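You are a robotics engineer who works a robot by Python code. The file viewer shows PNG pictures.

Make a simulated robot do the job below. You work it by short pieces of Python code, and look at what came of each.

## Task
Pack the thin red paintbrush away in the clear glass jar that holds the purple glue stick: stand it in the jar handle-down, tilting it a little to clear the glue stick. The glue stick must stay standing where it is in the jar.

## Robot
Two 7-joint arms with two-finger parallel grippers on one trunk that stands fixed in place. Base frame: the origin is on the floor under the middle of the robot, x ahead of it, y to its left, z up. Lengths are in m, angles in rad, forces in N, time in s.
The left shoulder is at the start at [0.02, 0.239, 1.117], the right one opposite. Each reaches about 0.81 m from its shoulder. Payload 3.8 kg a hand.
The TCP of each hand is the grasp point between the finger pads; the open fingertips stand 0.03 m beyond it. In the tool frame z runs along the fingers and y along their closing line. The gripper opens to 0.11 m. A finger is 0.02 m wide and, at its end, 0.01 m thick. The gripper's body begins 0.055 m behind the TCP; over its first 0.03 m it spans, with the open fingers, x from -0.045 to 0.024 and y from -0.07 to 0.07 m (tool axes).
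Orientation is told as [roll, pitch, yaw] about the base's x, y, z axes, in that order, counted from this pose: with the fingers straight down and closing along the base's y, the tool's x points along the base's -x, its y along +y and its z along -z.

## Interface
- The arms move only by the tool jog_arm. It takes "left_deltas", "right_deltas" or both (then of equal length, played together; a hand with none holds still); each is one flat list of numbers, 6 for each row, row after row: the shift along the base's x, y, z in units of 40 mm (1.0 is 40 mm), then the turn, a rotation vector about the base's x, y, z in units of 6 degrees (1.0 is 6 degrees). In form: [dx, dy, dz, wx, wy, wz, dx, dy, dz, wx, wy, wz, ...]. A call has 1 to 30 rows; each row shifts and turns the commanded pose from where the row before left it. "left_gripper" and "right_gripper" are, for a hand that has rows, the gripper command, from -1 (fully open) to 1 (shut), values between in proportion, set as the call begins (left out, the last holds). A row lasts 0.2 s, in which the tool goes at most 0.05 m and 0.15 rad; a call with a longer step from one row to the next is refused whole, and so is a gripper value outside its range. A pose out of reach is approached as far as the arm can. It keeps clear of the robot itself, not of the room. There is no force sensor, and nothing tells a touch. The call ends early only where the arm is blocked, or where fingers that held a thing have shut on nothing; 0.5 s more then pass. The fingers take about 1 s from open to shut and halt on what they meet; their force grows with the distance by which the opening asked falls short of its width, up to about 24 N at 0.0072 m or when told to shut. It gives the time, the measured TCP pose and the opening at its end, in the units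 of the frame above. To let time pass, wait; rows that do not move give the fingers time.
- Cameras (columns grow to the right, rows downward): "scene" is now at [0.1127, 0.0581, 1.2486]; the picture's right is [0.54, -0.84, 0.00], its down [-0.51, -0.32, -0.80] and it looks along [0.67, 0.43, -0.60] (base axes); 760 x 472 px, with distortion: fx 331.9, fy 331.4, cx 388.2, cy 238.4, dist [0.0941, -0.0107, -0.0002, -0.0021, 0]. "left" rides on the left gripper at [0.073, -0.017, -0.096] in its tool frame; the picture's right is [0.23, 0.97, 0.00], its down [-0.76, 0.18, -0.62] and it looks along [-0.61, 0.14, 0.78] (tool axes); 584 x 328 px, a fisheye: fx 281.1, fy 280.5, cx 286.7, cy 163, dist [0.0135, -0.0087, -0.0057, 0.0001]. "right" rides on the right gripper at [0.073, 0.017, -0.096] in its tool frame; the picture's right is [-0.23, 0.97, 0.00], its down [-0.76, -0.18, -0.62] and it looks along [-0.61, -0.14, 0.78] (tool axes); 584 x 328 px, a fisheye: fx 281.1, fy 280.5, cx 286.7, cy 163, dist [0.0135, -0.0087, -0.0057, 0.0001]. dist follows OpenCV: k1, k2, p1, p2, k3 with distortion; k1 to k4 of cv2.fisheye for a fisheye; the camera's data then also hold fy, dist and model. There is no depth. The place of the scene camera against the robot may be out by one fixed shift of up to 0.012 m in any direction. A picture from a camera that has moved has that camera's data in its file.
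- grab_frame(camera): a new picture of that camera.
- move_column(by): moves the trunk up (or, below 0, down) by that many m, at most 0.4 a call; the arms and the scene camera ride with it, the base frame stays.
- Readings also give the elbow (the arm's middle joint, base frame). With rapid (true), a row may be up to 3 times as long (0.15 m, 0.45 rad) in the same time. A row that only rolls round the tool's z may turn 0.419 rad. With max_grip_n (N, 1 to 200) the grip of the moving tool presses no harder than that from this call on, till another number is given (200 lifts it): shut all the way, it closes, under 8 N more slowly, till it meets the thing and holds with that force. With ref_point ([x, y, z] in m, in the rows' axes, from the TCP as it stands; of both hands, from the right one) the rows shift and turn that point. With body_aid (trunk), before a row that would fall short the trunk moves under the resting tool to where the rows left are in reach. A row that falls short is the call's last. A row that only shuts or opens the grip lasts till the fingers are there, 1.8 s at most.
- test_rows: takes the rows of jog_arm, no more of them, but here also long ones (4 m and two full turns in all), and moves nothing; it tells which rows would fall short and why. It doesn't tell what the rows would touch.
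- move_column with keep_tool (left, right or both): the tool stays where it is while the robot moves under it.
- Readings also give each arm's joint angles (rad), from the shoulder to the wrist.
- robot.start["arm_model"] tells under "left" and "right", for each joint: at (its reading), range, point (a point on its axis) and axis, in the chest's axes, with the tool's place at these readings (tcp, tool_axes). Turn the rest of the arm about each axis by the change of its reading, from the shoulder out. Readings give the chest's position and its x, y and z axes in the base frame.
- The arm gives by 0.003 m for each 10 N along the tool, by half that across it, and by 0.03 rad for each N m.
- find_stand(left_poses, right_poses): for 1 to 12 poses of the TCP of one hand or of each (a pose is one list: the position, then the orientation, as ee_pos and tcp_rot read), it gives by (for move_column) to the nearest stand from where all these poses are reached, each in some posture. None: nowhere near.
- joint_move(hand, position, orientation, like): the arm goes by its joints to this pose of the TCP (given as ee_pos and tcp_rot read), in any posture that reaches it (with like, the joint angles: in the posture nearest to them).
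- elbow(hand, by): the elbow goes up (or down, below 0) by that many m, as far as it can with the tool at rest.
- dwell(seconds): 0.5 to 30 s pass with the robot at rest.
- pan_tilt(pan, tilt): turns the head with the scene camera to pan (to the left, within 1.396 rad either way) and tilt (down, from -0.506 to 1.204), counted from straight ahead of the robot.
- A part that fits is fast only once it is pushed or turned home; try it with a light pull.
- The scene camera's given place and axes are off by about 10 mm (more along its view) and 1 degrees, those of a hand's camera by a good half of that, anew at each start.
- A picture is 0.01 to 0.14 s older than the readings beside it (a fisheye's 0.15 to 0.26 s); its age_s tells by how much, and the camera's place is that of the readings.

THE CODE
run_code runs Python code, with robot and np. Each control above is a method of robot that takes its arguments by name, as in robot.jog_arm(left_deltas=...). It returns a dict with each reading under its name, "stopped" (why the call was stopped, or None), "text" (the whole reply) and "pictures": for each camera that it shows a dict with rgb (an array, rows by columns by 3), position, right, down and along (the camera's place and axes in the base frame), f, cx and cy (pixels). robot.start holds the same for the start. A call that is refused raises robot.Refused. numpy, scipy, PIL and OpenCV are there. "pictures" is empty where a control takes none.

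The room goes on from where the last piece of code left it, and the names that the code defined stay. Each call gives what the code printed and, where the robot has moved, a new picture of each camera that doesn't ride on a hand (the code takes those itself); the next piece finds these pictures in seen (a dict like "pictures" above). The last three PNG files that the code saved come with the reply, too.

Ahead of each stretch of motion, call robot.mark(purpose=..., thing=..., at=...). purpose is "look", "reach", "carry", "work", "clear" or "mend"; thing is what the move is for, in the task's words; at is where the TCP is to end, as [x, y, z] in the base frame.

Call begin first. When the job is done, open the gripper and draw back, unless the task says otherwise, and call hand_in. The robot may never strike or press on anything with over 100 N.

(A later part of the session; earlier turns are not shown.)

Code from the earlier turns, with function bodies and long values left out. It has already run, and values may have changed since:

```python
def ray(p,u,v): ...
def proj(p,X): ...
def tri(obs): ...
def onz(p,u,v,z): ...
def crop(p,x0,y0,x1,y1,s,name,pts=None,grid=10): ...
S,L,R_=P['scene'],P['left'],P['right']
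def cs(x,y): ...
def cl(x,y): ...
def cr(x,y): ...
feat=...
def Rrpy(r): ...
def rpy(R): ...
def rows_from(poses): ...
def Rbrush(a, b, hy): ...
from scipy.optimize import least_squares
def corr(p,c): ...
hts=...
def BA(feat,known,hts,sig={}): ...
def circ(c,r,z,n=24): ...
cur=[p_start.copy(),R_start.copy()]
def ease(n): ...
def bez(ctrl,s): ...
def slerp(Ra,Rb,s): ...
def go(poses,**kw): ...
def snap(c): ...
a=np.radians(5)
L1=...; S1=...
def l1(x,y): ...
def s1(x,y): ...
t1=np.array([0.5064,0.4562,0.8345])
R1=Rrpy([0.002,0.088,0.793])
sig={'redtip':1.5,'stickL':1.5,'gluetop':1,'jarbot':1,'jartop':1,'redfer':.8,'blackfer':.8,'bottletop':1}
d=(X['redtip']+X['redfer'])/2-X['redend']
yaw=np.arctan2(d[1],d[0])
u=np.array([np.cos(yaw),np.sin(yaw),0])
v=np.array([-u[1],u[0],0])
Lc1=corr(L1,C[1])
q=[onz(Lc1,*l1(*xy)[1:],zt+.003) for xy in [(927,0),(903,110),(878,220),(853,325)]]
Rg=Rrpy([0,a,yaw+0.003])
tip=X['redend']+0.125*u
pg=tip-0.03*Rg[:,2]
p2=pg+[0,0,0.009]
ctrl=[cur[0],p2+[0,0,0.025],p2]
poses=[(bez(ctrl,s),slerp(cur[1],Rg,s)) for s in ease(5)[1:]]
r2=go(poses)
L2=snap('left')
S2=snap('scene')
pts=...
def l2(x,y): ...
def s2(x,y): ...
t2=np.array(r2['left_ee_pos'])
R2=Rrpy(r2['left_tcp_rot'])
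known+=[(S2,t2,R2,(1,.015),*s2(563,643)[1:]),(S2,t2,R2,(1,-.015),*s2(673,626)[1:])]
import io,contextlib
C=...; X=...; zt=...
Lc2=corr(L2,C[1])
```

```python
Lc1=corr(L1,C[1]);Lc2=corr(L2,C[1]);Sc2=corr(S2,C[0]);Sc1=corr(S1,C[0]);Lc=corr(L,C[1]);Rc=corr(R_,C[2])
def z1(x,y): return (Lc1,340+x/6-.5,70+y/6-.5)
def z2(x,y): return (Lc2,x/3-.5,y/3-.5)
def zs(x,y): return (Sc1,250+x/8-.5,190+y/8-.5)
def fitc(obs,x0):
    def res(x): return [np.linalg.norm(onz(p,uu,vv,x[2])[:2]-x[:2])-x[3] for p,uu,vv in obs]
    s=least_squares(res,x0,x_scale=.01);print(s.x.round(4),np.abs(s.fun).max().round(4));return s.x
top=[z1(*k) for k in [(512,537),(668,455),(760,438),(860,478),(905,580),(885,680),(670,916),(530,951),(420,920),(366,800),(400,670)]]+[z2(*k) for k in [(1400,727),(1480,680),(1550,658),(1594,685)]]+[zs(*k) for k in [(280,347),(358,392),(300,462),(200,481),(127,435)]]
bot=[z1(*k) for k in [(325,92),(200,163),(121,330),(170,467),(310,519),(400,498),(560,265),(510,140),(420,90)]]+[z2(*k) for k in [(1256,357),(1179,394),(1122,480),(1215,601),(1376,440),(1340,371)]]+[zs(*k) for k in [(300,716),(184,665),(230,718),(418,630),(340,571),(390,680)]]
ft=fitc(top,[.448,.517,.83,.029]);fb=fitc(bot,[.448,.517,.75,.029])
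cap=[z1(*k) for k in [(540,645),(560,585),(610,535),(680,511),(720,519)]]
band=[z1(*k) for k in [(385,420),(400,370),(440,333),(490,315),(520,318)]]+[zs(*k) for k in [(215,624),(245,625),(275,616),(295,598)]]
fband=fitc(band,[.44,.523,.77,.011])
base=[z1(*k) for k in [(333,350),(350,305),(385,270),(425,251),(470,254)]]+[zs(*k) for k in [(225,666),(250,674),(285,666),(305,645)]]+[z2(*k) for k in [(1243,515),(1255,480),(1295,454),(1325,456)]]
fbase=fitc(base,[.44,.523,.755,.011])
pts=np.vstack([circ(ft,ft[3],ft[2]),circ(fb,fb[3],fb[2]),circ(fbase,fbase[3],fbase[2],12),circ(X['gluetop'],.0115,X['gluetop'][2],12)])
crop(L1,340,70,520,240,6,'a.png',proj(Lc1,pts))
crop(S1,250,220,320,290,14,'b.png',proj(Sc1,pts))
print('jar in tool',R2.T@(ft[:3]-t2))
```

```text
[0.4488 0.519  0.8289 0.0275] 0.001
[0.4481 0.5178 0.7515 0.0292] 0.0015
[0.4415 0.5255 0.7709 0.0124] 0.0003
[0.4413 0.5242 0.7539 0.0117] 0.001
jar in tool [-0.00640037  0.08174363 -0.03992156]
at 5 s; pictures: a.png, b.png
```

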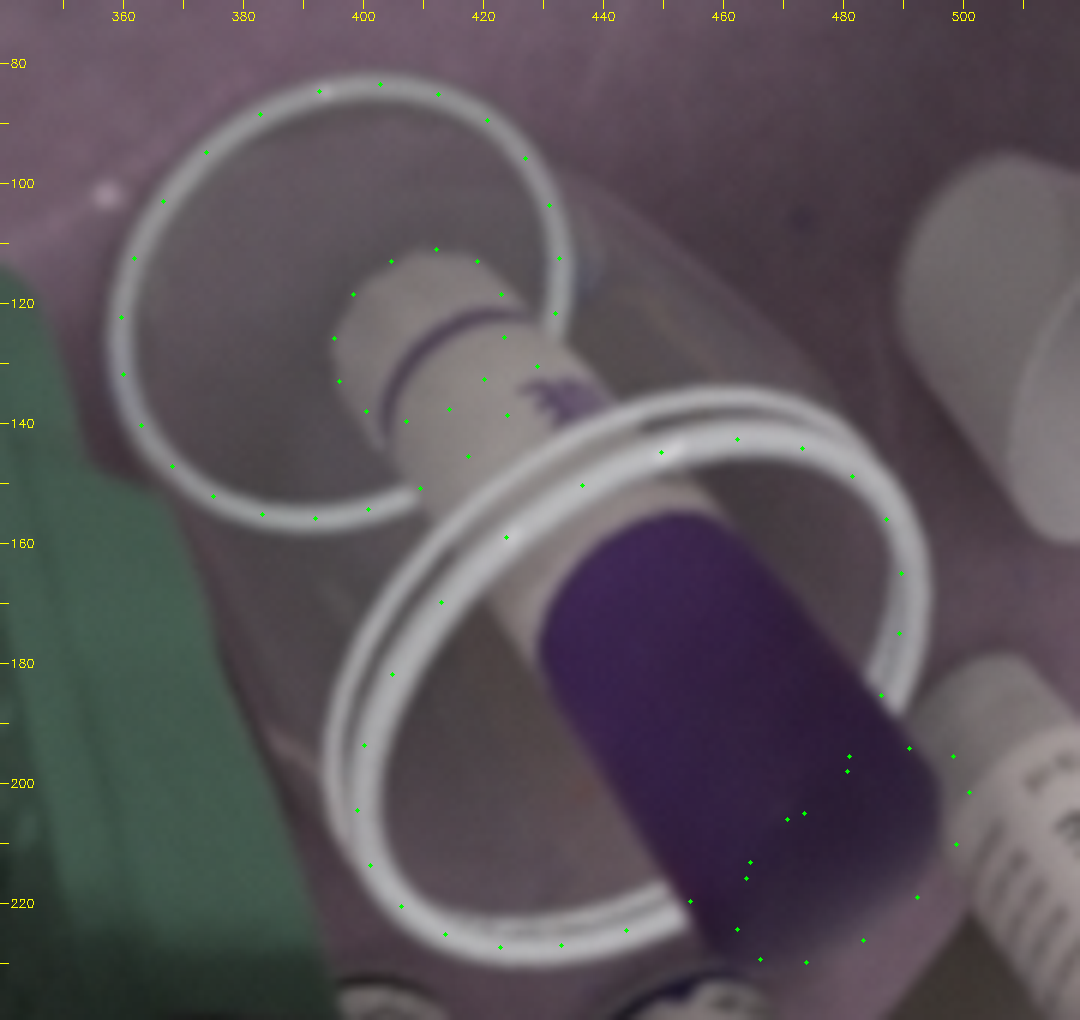

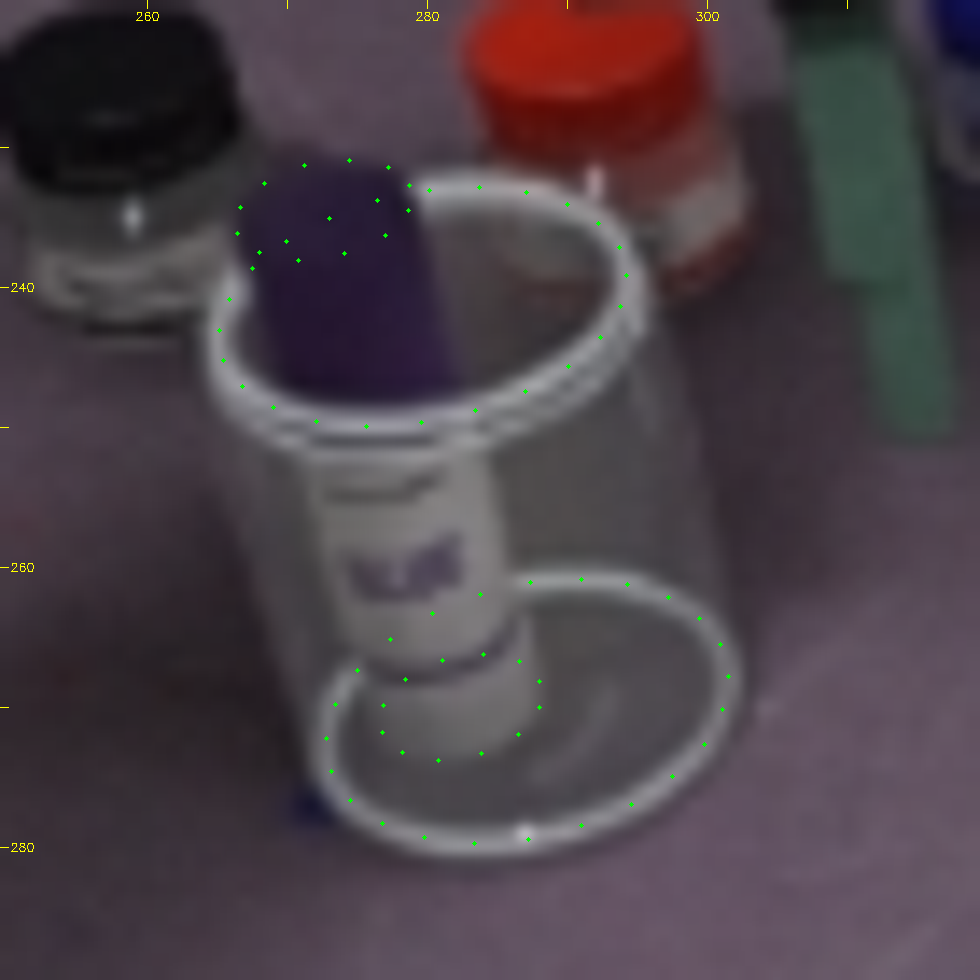

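```python
a=np.radians(1);Rg=Rrpy([0,a,0.812])
tip=t2+R2@np.array([0,-.0012,.0375]);tip[2]=0.7501
pg=tip-0.03*Rg[:,2]
off=cur[0]-t2
print(pg,off)
poses=[(cur[0]+(pg+off*[.7,.7,.9]-cur[0])*s,slerp(cur[1],Rg,s)) for s in [0.45,0.85,1.0]]
robot.mark(purpose='reach',thing='thin red paintbrush',at=[float(x) for x in pg])
r3=go(poses)
t3=np.array(r3['left_ee_pos'])
if abs(t3[2]-pg[2])<0.0007:
    r4=go([tuple(cur)],left_gripper=1,max_grip_n=12)
L3=snap('left');S3=snap('scene')
pts=np.array([X[k] for k in ['redend','redfer','redtip','darkdot','w3','w4']])
crop(L3,0,0,584,328,3,'a.png',proj(corr(L3,C[1]),pts),grid=20)
crop(S3,250,190,400,330,8,'b.png',proj(corr(S3,C[0]),pts))
```

```text
[0.49963026 0.45232965 0.78009543] [ 0.00118671 -0.00050338 -0.00126251]
t: 5.6
left_ee_pos: [0.5009, 0.454, 0.7803]
left_tcp_rot: [0.0, 0.017, 0.813]
left_opening: 0.0297
left_joint angles: [0.972, 0.92, -1.031, 1.176, 1.246, -1.484, 0.988]
left_elbow: [0.2084, 0.4813, 1.0061]
right_ee_pos: [0.4213, 0.0017, 1.1181]
right_tcp_rot: [0.0, 0.001, 0.0]
right_opening: 0.1099
right_joint angles: [1.761, 0.145, -1.216, 1.438, -1.422, 1.97, -1.784]
right_elbow: [0.3318, -0.2566, 1.186]
left joints allow a turn about the tool's z of: [4.014, -2.094]
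trunk travel left (down, up): [-0.214, 0.356]
chest position: [0.0006, -0.0, 1.1161]
chest axes: [[1.0, 0.0, 0.0004], [0.0, 1.0, 0.0003], [-0.0004, -0.0003, 1.0]]
head pan, tilt: [0.565, 0.646]
cmd [0.5005 0.452  0.779 ] [-0.     0.017  0.812]
t: 7.6
left_ee_pos: [0.5006, 0.4537, 0.7802]
left_tcp_rot: [0.001, 0.015, 0.813]
left_opening: 0.0047
left_joint angles: [0.97, 0.922, -1.031, 1.183, 1.244, -1.485, 0.993]
left_elbow: [0.2063, 0.4819, 1.0073]
right_ee_pos: [0.4215, 0.0019, 1.118]
right_tcp_rot: [0.0, 0.001, 0.0]
right_opening: 0.1099
right_joint angles: [1.761, 0.145, -1.216, 1.438, -1.422, 1.97, -1.784]
right_elbow: [0.3318, -0.2566, 1.186]
left joints allow a turn about the tool's z of: [4.014, -2.094]
trunk travel left (down, up): [-0.214, 0.356]
chest position: [0.0008, 0.0002, 1.116]
chest axes: [[1.0, 0.0, 0.0002], [0.0, 1.0, 0.0001], [-0.0002, -0.0001, 1.0]]
head pan, tilt: [0.565, 0.646]
cmd [0.5005 0.452  0.779 ] [-0.     0.017  0.812]
at 8 s; pictures: scene, a.png, b.png
```

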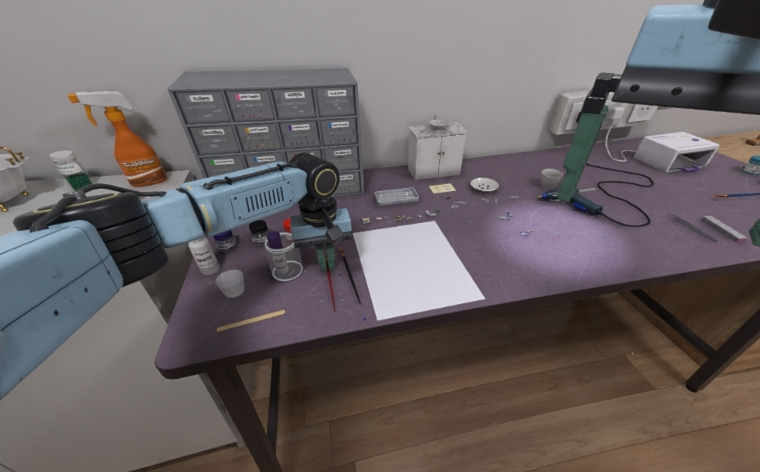

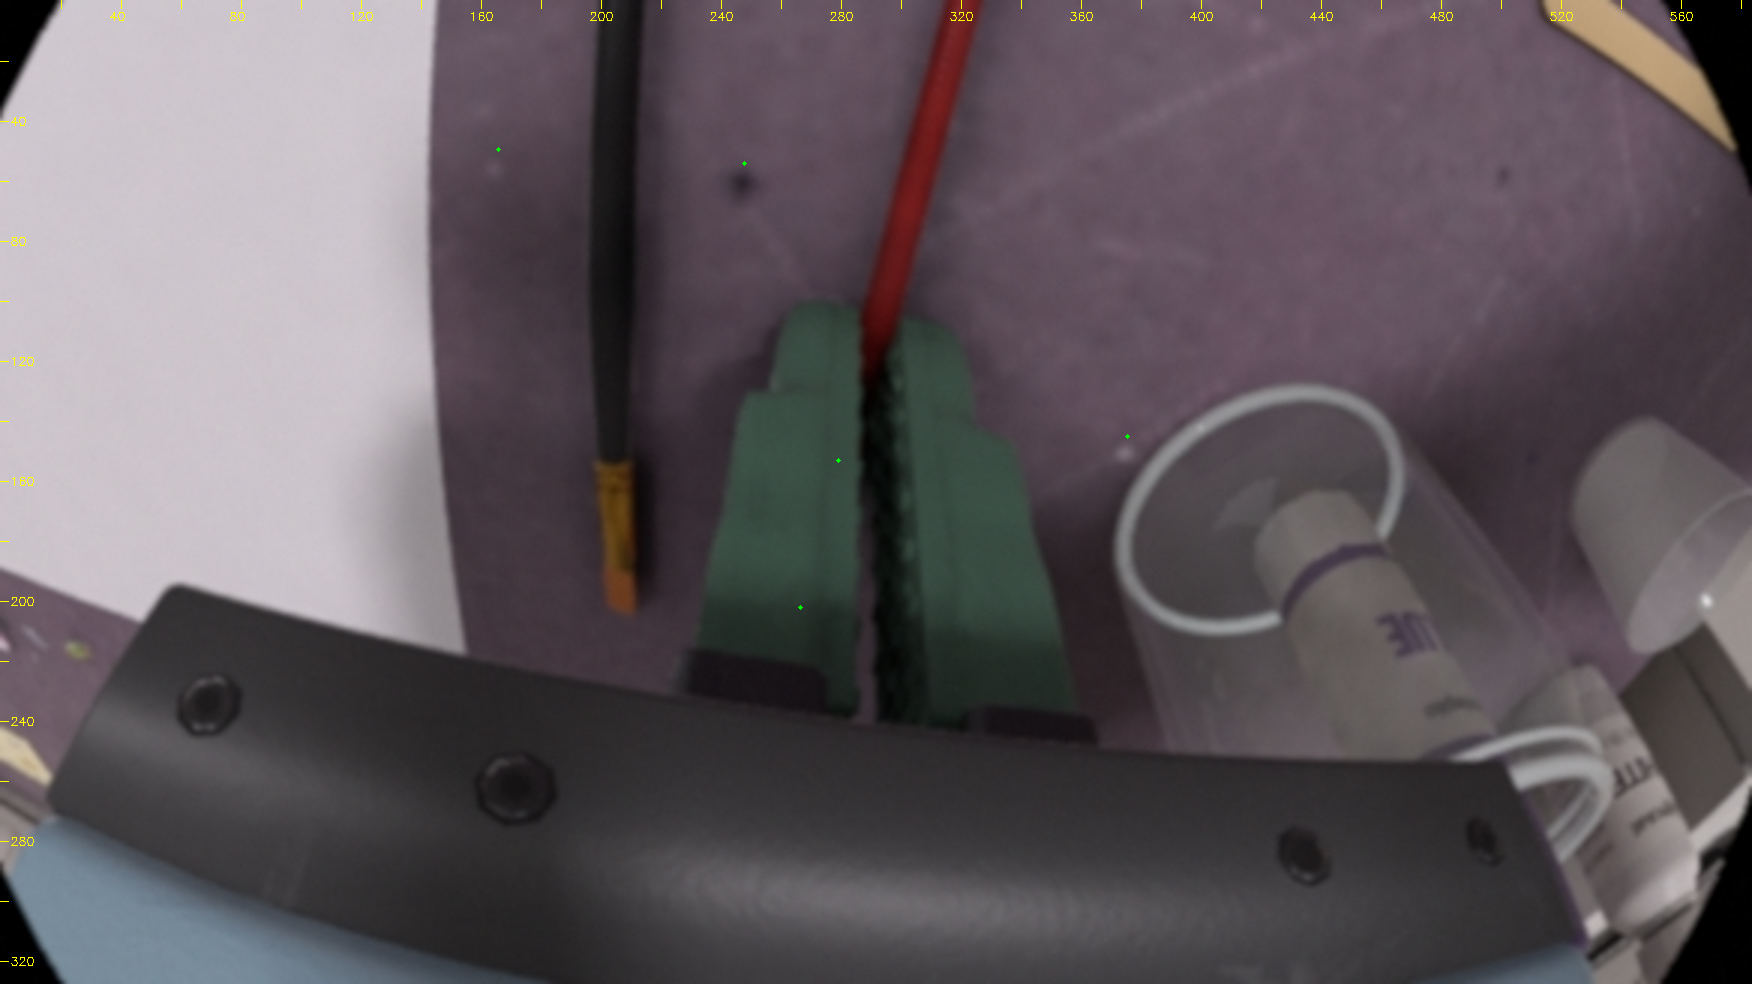

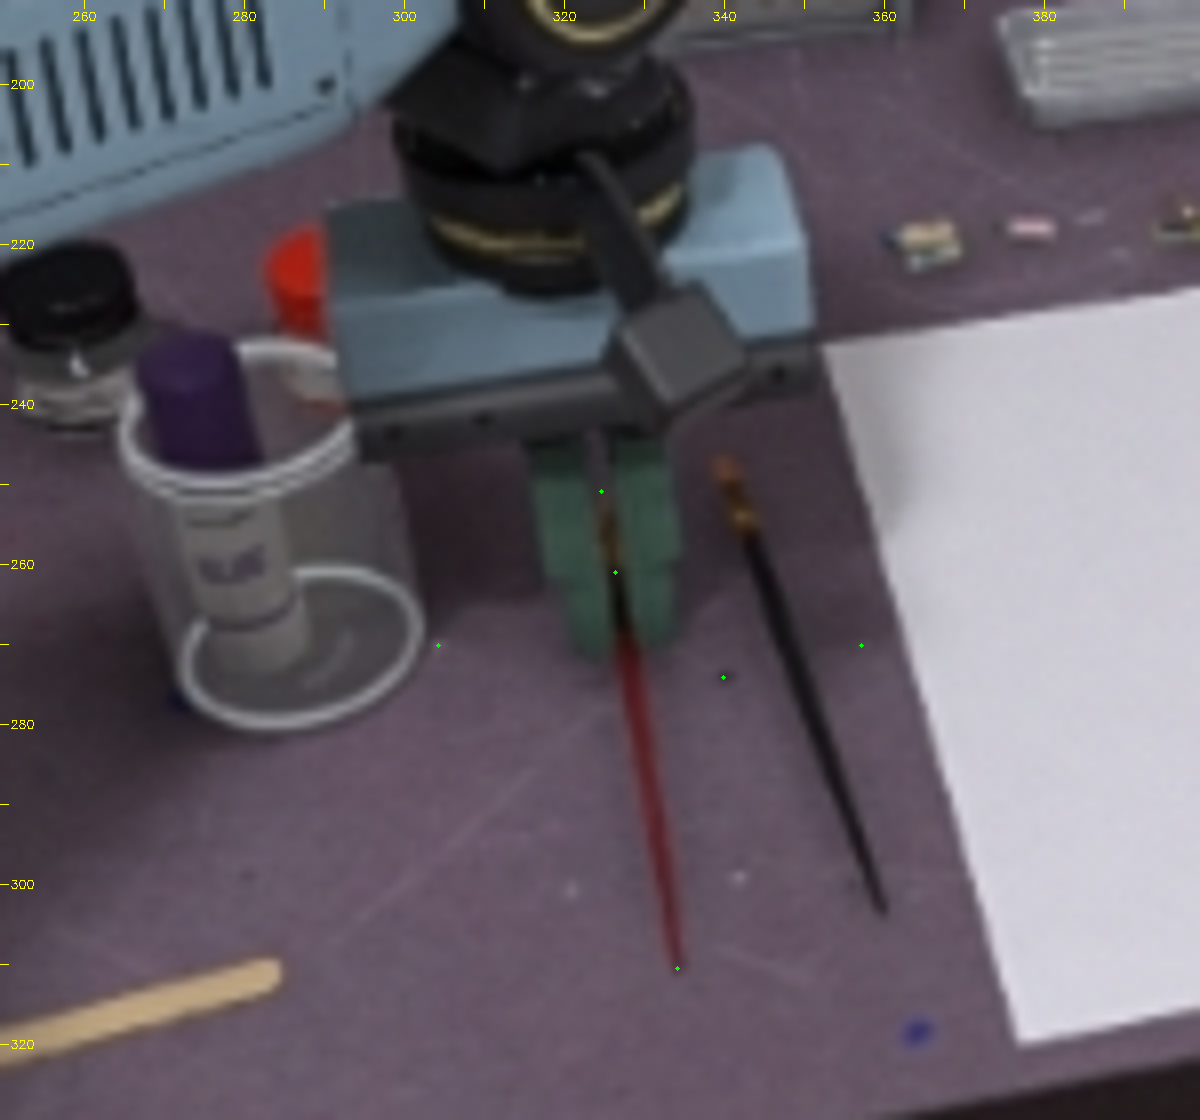

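```python
t4=np.array(r4['left_ee_pos']);R4=Rrpy(r4['left_tcp_rot'])
foot_t=R4.T@(X['redend']-t4);print('foot in tool',foot_t)
G_t=np.array([0,0,.028]);foot_t=np.array([foot_t[0],0,0.028+foot_t[0]*np.tan(a)])
J=np.array([.4485,.5182,0]);GS=np.array([.441,.524,0]);e=(J-GS)/np.linalg.norm(J-GS);Z=np.array([0,0,1.])
tilt=np.radians(9);b=Z*np.cos(tilt)+e*np.sin(tilt)
Rf=Rbrush(a,b,np.radians(10))
foot1=J+0.016*e+Z*0.852
p5=foot1-Rf@foot_t
G0=cur[0]+cur[1]@G_t;G1=p5+Rf@G_t
ctrl=[G0,G0+Z*0.15-0.005*v,G1+Z*0.045+0.01*e,G1]
N=24;poses=[]
for s in ease(N)[1:]:
    k=np.clip((s-0.05)/0.92,0,1);k=0.5*k+0.5*k*k*(3-2*k)
    Rm=slerp(cur[1],Rf,k);poses.append((bez(ctrl,s)-Rm@G_t,Rm))
body=np.array([[x,y,z] for x in np.linspace(-.045,.024,6) for y in np.linspace(-.054,.054,8) for z in(-.055,-.1)])
for p,Rm in poses:
    f=p+Rm@foot_t;B=p+body@Rm.T;m=np.linalg.norm(B[:,:2]-J[:2],axis=1)<.04
    print(f.round(3),'dJ %.3f'%np.linalg.norm(f[:2]-J[:2]),'body z near jar',B[m,2].min().round(3) if m.any() else None,'cam',(p+Rm@[.073,-.017,-.096]).round(3))
rw=np.array(rows_from([tuple(cur)]+poses)).reshape(-1,6)
print(np.linalg.norm(rw[:,:3],axis=1).max()*.04,np.linalg.norm(rw[:,3:],axis=1).max()*np.radians(6))
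pf=J+0.008*e+Z*0.755-Rf@foot_t
print(robot.test_rows(left_deltas=rows_from([tuple(cur)]+poses+[(pf,Rf),(pf-0.08*Rf[:,2]+0.03*Z,Rf)]))['text'],p5,pf)
carry=poses
```

```text
foot in tool [0.12601672 0.00060135 0.03022767]
[0.413 0.36  0.753] dJ 0.162 body z near jar 0.836 cam [0.464 0.388 0.878]
[0.414 0.36  0.76 ] dJ 0.162 body z near jar 0.842 cam [0.464 0.388 0.885]
[0.414 0.36  0.77 ] dJ 0.162 body z near jar 0.853 cam [0.464 0.388 0.895]
[0.413 0.361 0.781] dJ 0.161 body z near jar 0.866 cam [0.461 0.387 0.908]
[0.412 0.363 0.793] dJ 0.160 body z near jar 0.882 cam [0.456 0.386 0.921]
[0.41  0.366 0.805] dJ 0.157 body z near jar 0.899 cam [0.449 0.385 0.936]
[0.408 0.371 0.816] dJ 0.153 body z near jar 0.917 cam [0.44  0.384 0.95 ]
[0.407 0.377 0.827] dJ 0.147 body z near jar 0.934 cam [0.429 0.383 0.963]
[0.406 0.386 0.836] dJ 0.139 body z near jar 0.951 cam [0.416 0.384 0.973]
[0.406 0.396 0.843] dJ 0.129 body z near jar 0.966 cam [0.403 0.386 0.981]
[0.408 0.408 0.849] dJ 0.117 body z near jar 0.987 cam [0.39  0.39  0.985]
[0.411 0.422 0.854] dJ 0.103 body z near jar 0.999 cam [0.379 0.395 0.985]
[0.417 0.436 0.857] dJ 0.088 body z near jar 1.008 cam [0.369 0.403 0.983]
[0.423 0.45  0.86 ] dJ 0.073 body z near jar 1.025 cam [0.361 0.412 0.977]
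[0.43  0.463 0.863] dJ 0.058 body z near jar 1.029 cam [0.355 0.421 0.971]
[0.438 0.475 0.864] dJ 0.045 body z near jar 1.043 cam [0.352 0.431 0.963]
[0.445 0.485 0.864] dJ 0.034 body z near jar 1.055 cam [0.35  0.439 0.954]
[0.45  0.493 0.864] dJ 0.026 body z near jar None cam [0.349 0.447 0.946]
[0.455 0.499 0.862] dJ 0.020 body z near jar None cam [0.349 0.453 0.938]
[0.459 0.504 0.86 ] dJ 0.018 body z near jar None cam [0.349 0.458 0.93 ]
[0.461 0.507 0.857] dJ 0.017 body z near jar None cam [0.349 0.461 0.924]
[0.462 0.508 0.854] dJ 0.017 body z near jar None cam [0.349 0.463 0.92 ]
[0.461 0.508 0.853] dJ 0.016 body z near jar None cam [0.349 0.463 0.918]
[0.461 0.508 0.852] dJ 0.016 body z near jar None cam [0.349 0.463 0.918]
0.02049956287945706 0.13624024908448104
every row is in reach [0.44945627 0.49113172 0.97989339] [0.44312784 0.4960257  0.88289339]
at 8 s; pictures: scene
```

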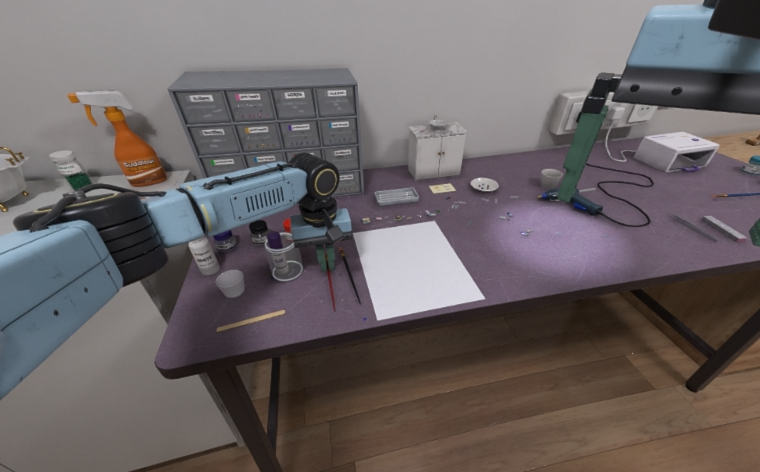

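```python
robot.mark(purpose='carry',thing='thin red paintbrush',at=[float(x) for x in pf])
r5=go(carry)
t5=np.array(r5['left_ee_pos']);R5=Rrpy(r5['left_tcp_rot'])
L5=snap('left');S5=snap('scene');Q5=snap('right')
def bpts(t,Rm): return np.array([t+Rm@(G_t+(foot_t-G_t)*k) for k in (1,.75,.5,.25,0,-.14,-.43)])
pts=np.vstack([bpts(t5,R5),circ(ft,ft[3],ft[2],12)])
crop(S5,190,130,350,290,7,'a.png',proj(corr(S5,C[0]),pts))
crop(L5,0,0,584,328,3,'b.png',proj(corr(L5,C[1]),pts[:7]),grid=20)
crop(Q5,484,0,584,100,8,'c.png',proj(corr(Q5,C[2]),pts))
```

```text
t: 12.5
left_ee_pos: [0.4493, 0.4936, 0.9801]
left_tcp_rot: [0.752, -1.401, -0.569]
left_opening: 0.0048
left_joint angles: [0.796, 1.7, -1.264, 2.152, -0.504, -0.735, 1.976]
left_elbow: [0.0164, 0.5611, 1.1327]
right_ee_pos: [0.4217, 0.002, 1.1179]
right_tcp_rot: [0.0, 0.001, 0.0]
right_opening: 0.1099
right_joint angles: [1.758, 0.145, -1.216, 1.44, -1.424, 1.967, -1.784]
right_elbow: [0.3318, -0.2566, 1.186]
left joints allow a turn about the tool's z of: [5.934, -1.047]
trunk travel left (down, up): [-0.214, 0.356]
chest position: [-0.0005, -0.0005, 1.1169]
chest axes: [[1.0, 0.0, -0.0001], [0.0, 1.0, 0.0], [0.0001, 0.0, 1.0]]
head pan, tilt: [0.565, 0.646]
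cmd [0.4495 0.4911 0.9799] [ 0.763 -1.402 -0.581]
at 13 s; pictures: scene, a.png, b.png, c.png
```

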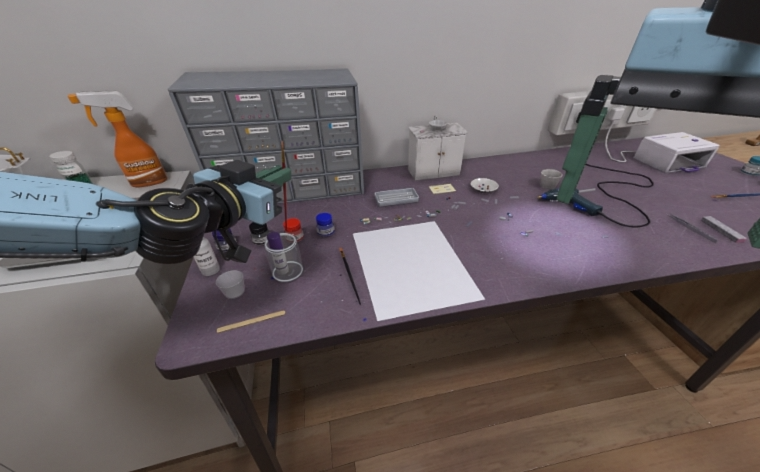

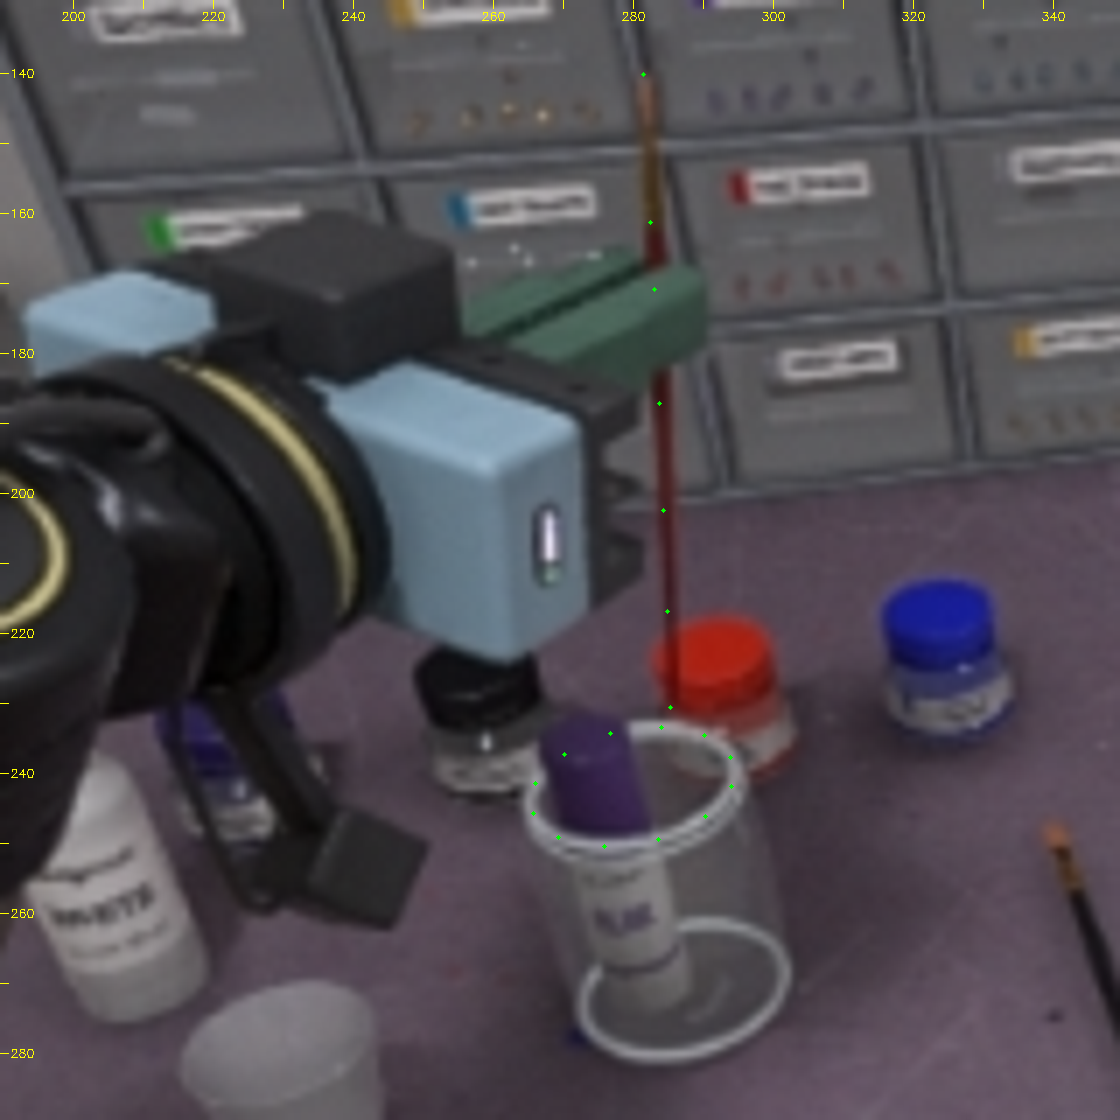

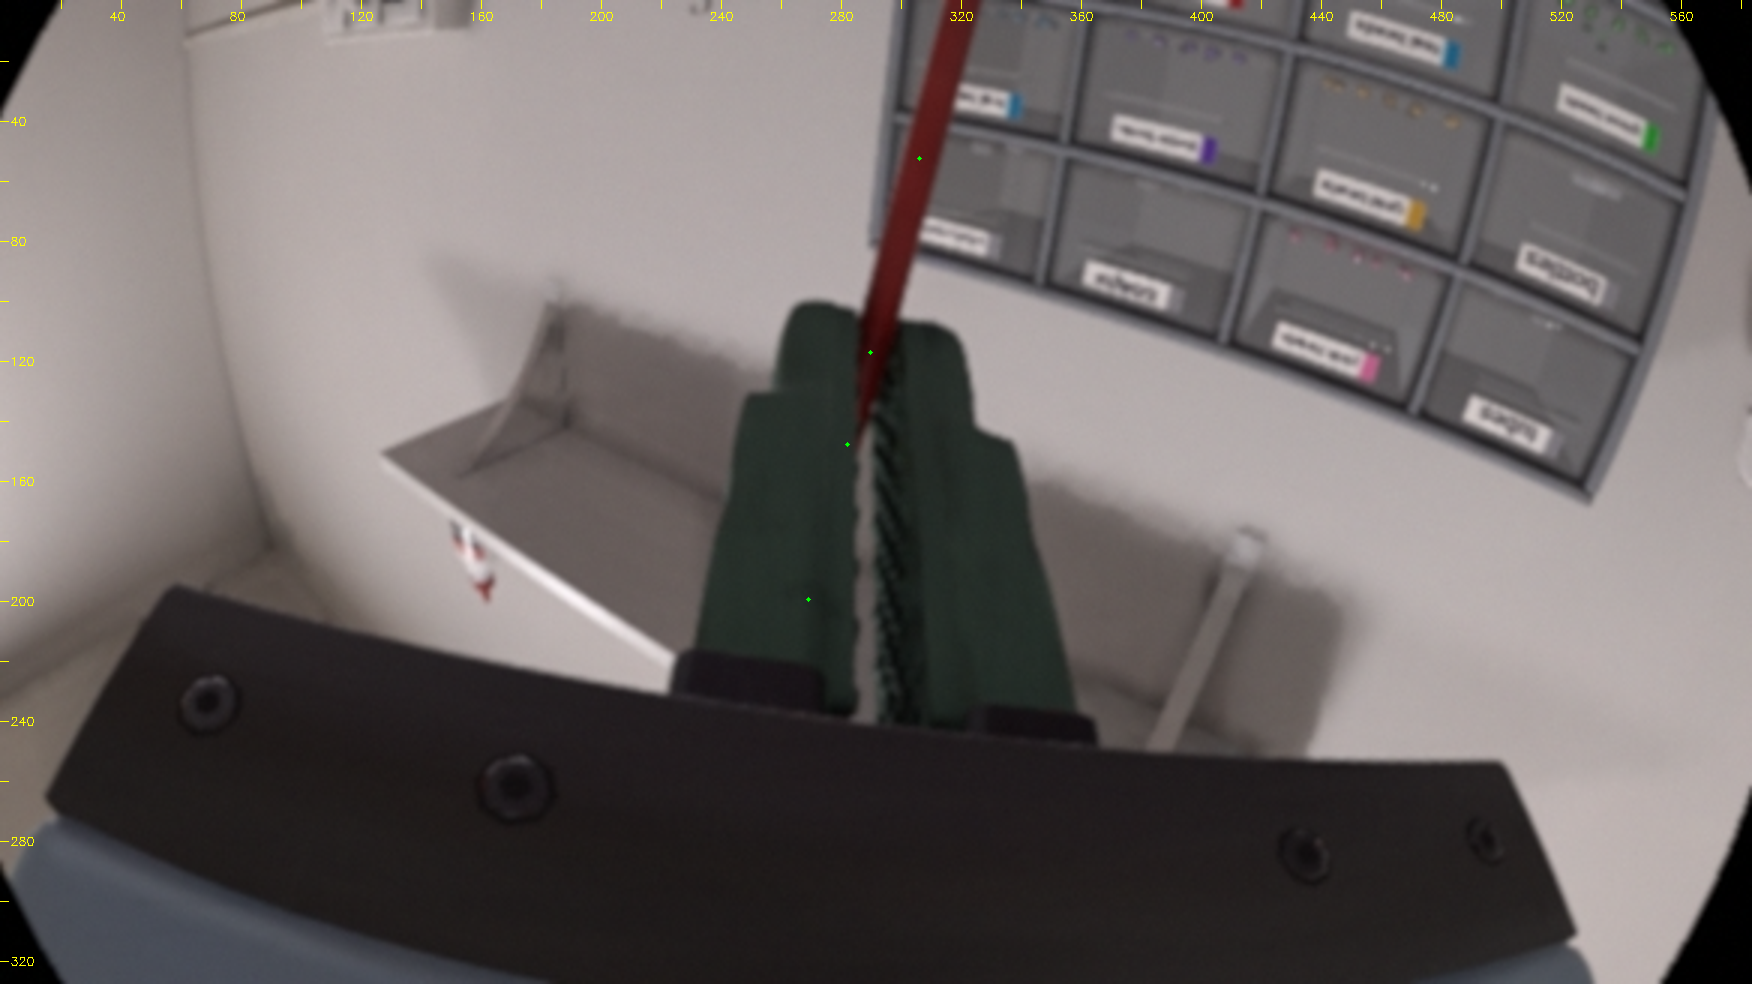

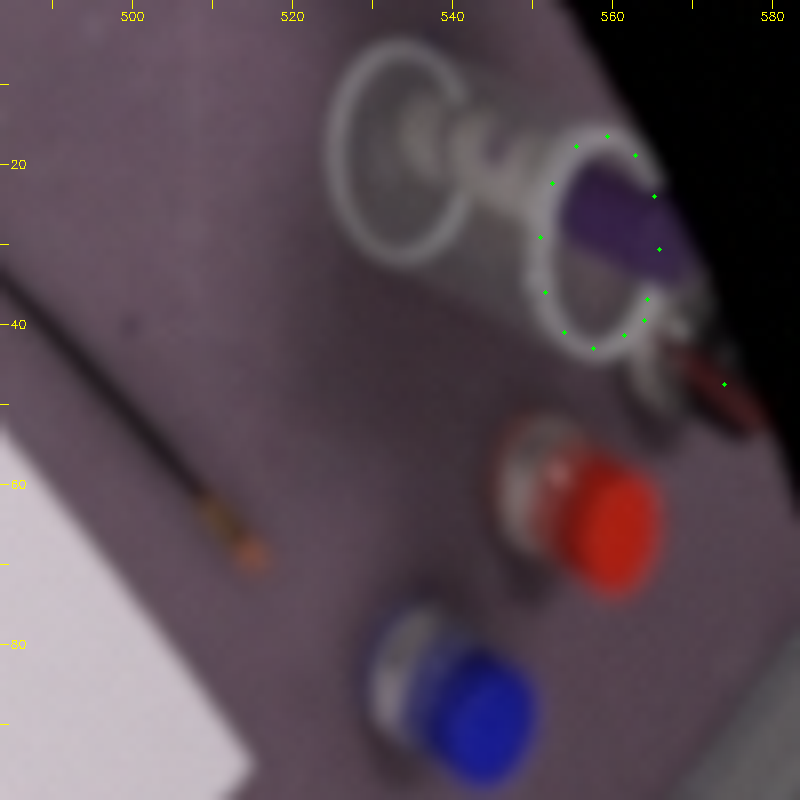

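```python
tilt2=np.radians(10);b2=Z*np.cos(tilt2)+e*np.sin(tilt2);Rf2=Rbrush(a,b2,np.radians(10))
f0=cur[0]+cur[1]@foot_t;f2=J+0.0088*e+Z*0.7545+np.array([-.0007,-.001,0])
f1=J+0.0135*e+Z*0.80
pf=f2-Rf2@foot_t
poses=[]
for s in ease(11)[1:]:
    Rm=slerp(cur[1],Rf2,s);poses.append((bez([f0,f1,f2],s)-Rm@foot_t,Rm))
robot.mark(purpose='carry',thing='thin red paintbrush',at=[float(x) for x in pf])
r6=go(poses)
t6=np.array(r6['left_ee_pos']);R6=Rrpy(r6['left_tcp_rot']);print('foot',t6+R6@foot_t,(t6+R6@foot_t-J)@e)
L6=snap('left');S6=snap('scene');Q6=snap('right')
pts=np.vstack([bpts(t6,R6),circ(ft,ft[3],ft[2],12),circ(fbase,fbase[3],fbase[2],8)])
crop(S6,240,180,330,290,10,'a.png',proj(corr(S6,C[0]),pts))
crop(L6,0,0,584,328,2,'b.png',proj(corr(L6,C[1]),pts[:7]),grid=20)
crop(Q6,514,0,584,70,12,'c.png',proj(corr(Q6,C[2]),pts))
```

```text
t: 15.1
left_ee_pos: [0.4458, 0.4937, 0.8821]
left_tcp_rot: [0.794, -1.387, -0.61]
left_opening: 0.0048
left_joint angles: [0.67, 1.541, -1.389, 1.986, -0.812, -0.852, 2.19]
left_elbow: [0.0484, 0.5587, 1.0906]
right_ee_pos: [0.4217, 0.002, 1.1179]
right_tcp_rot: [0.0, 0.001, 0.0]
right_opening: 0.1099
right_joint angles: [1.758, 0.145, -1.216, 1.44, -1.424, 1.967, -1.784]
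right_elbow: [0.3318, -0.2566, 1.186]
left joints allow a turn about the tool's z of: [5.061, -0.698]
trunk travel left (down, up): [-0.214, 0.356]
chest position: [-0.0006, -0.0005, 1.1169]
chest axes: [[1.0, 0.0, 0.0], [0.0, 1.0, 0.0], [0.0, 0.0, 1.0]]
head pan, tilt: [0.565, 0.646]
cmd [0.4448 0.4931 0.8823] [ 0.771 -1.384 -0.588]
foot [0.45632009 0.51262354 0.7543367 ] 0.009597496522726524
at 15 s; pictures: scene, a.png, b.png, c.png
```

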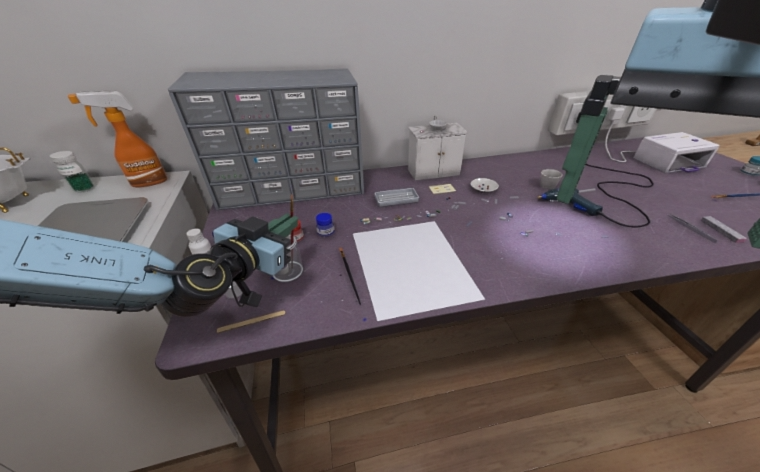

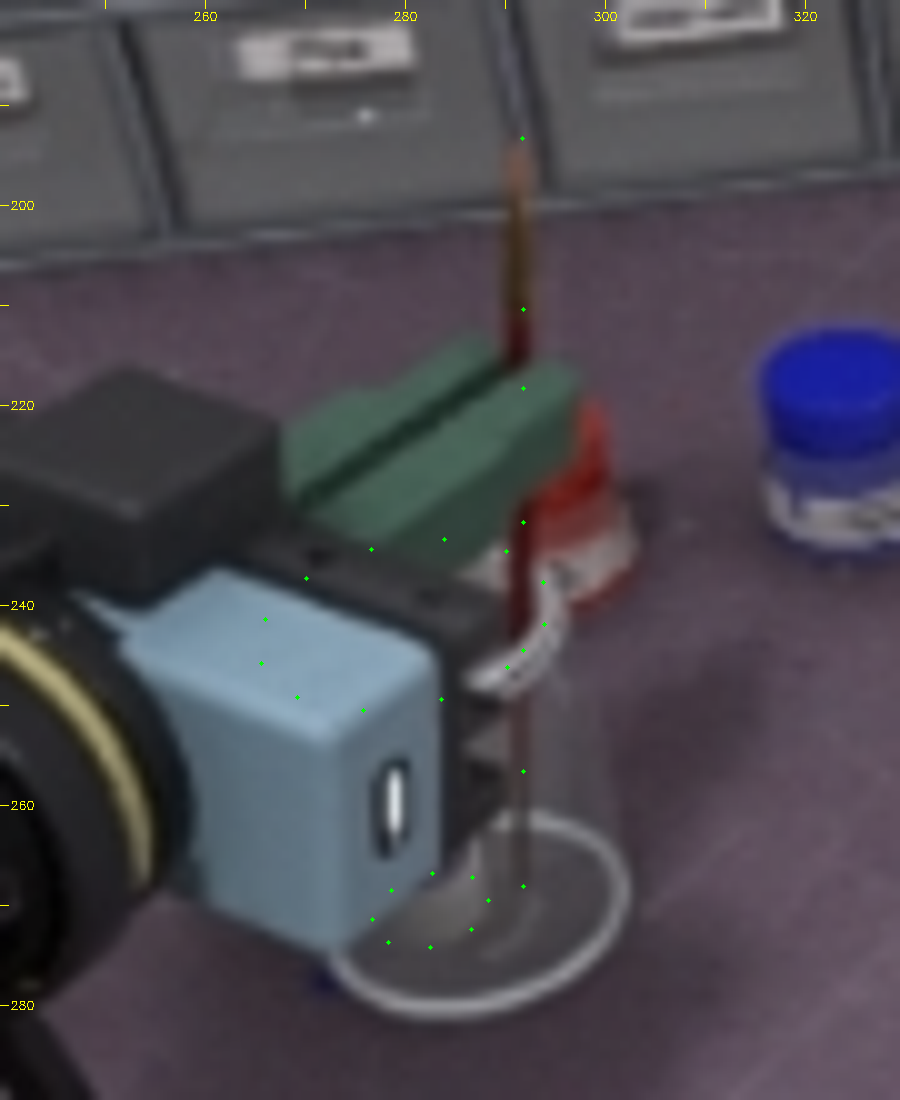

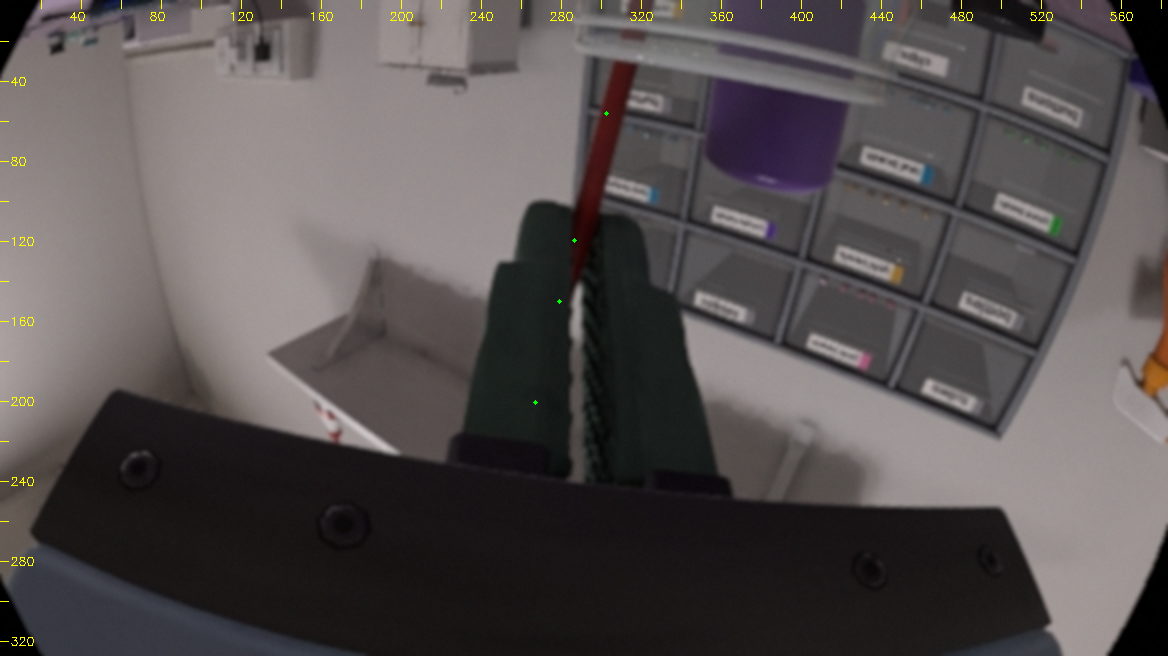

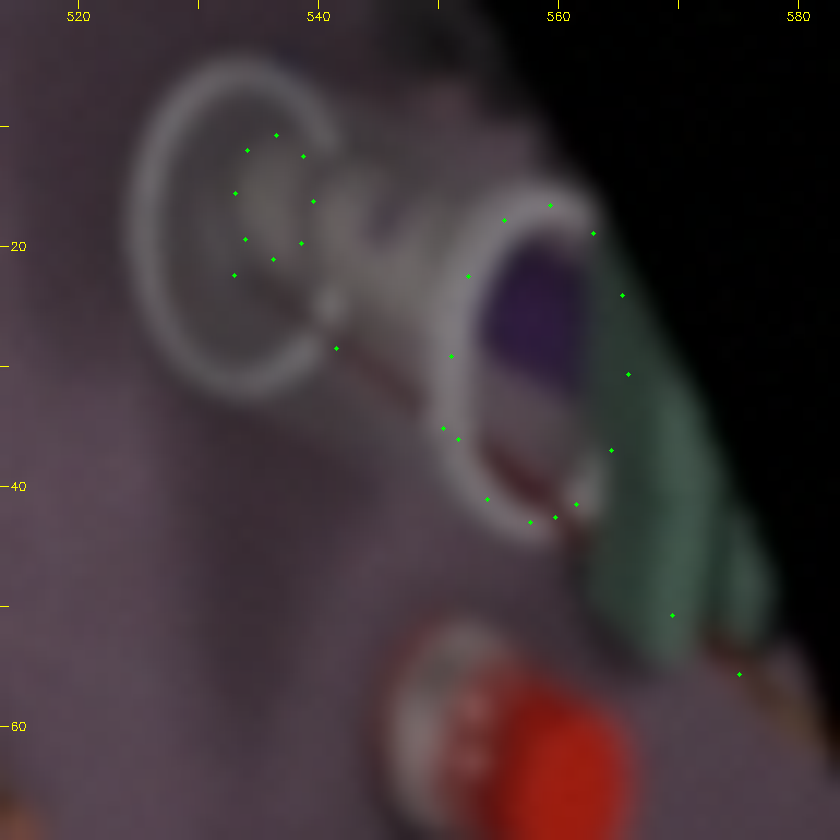

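```python
pb=cur[0]-0.07*Rf2[:,2]+0.085*Z
robot.mark(purpose='clear',thing='thin red paintbrush',at=[float(x) for x in pb])
r7=go([tuple(cur)],left_gripper=0.35)
L7=snap('left');S7=snap('scene');Q7=snap('right')
crop(S7,240,180,330,290,10,'a.png')
crop(L7,0,0,584,328,2,'b.png',grid=20)
crop(Q7,514,0,584,70,12,'c.png')
```

```text
t: 15.9
left_ee_pos: [0.4459, 0.4937, 0.8822]
left_tcp_rot: [0.746, -1.384, -0.565]
left_opening: 0.0361
left_joint angles: [0.672, 1.545, -1.388, 1.99, -0.799, -0.843, 2.185]
left_elbow: [0.0472, 0.5612, 1.0919]
right_ee_pos: [0.4217, 0.002, 1.1179]
right_tcp_rot: [0.0, 0.001, 0.0]
right_opening: 0.1099
right_joint angles: [1.758, 0.145, -1.216, 1.44, -1.424, 1.967, -1.784]
right_elbow: [0.3318, -0.2566, 1.186]
left joints allow a turn about the tool's z of: [5.061, -0.698]
trunk travel left (down, up): [-0.214, 0.356]
chest position: [-0.0006, -0.0005, 1.1169]
chest axes: [[1.0, 0.0, 0.0], [0.0, 1.0, 0.0], [0.0, 0.0, 1.0]]
head pan, tilt: [0.565, 0.646]
cmd [0.4448 0.4931 0.8823] [ 0.771 -1.384 -0.588]
at 16 s; pictures: scene, a.png, b.png, c.png
```

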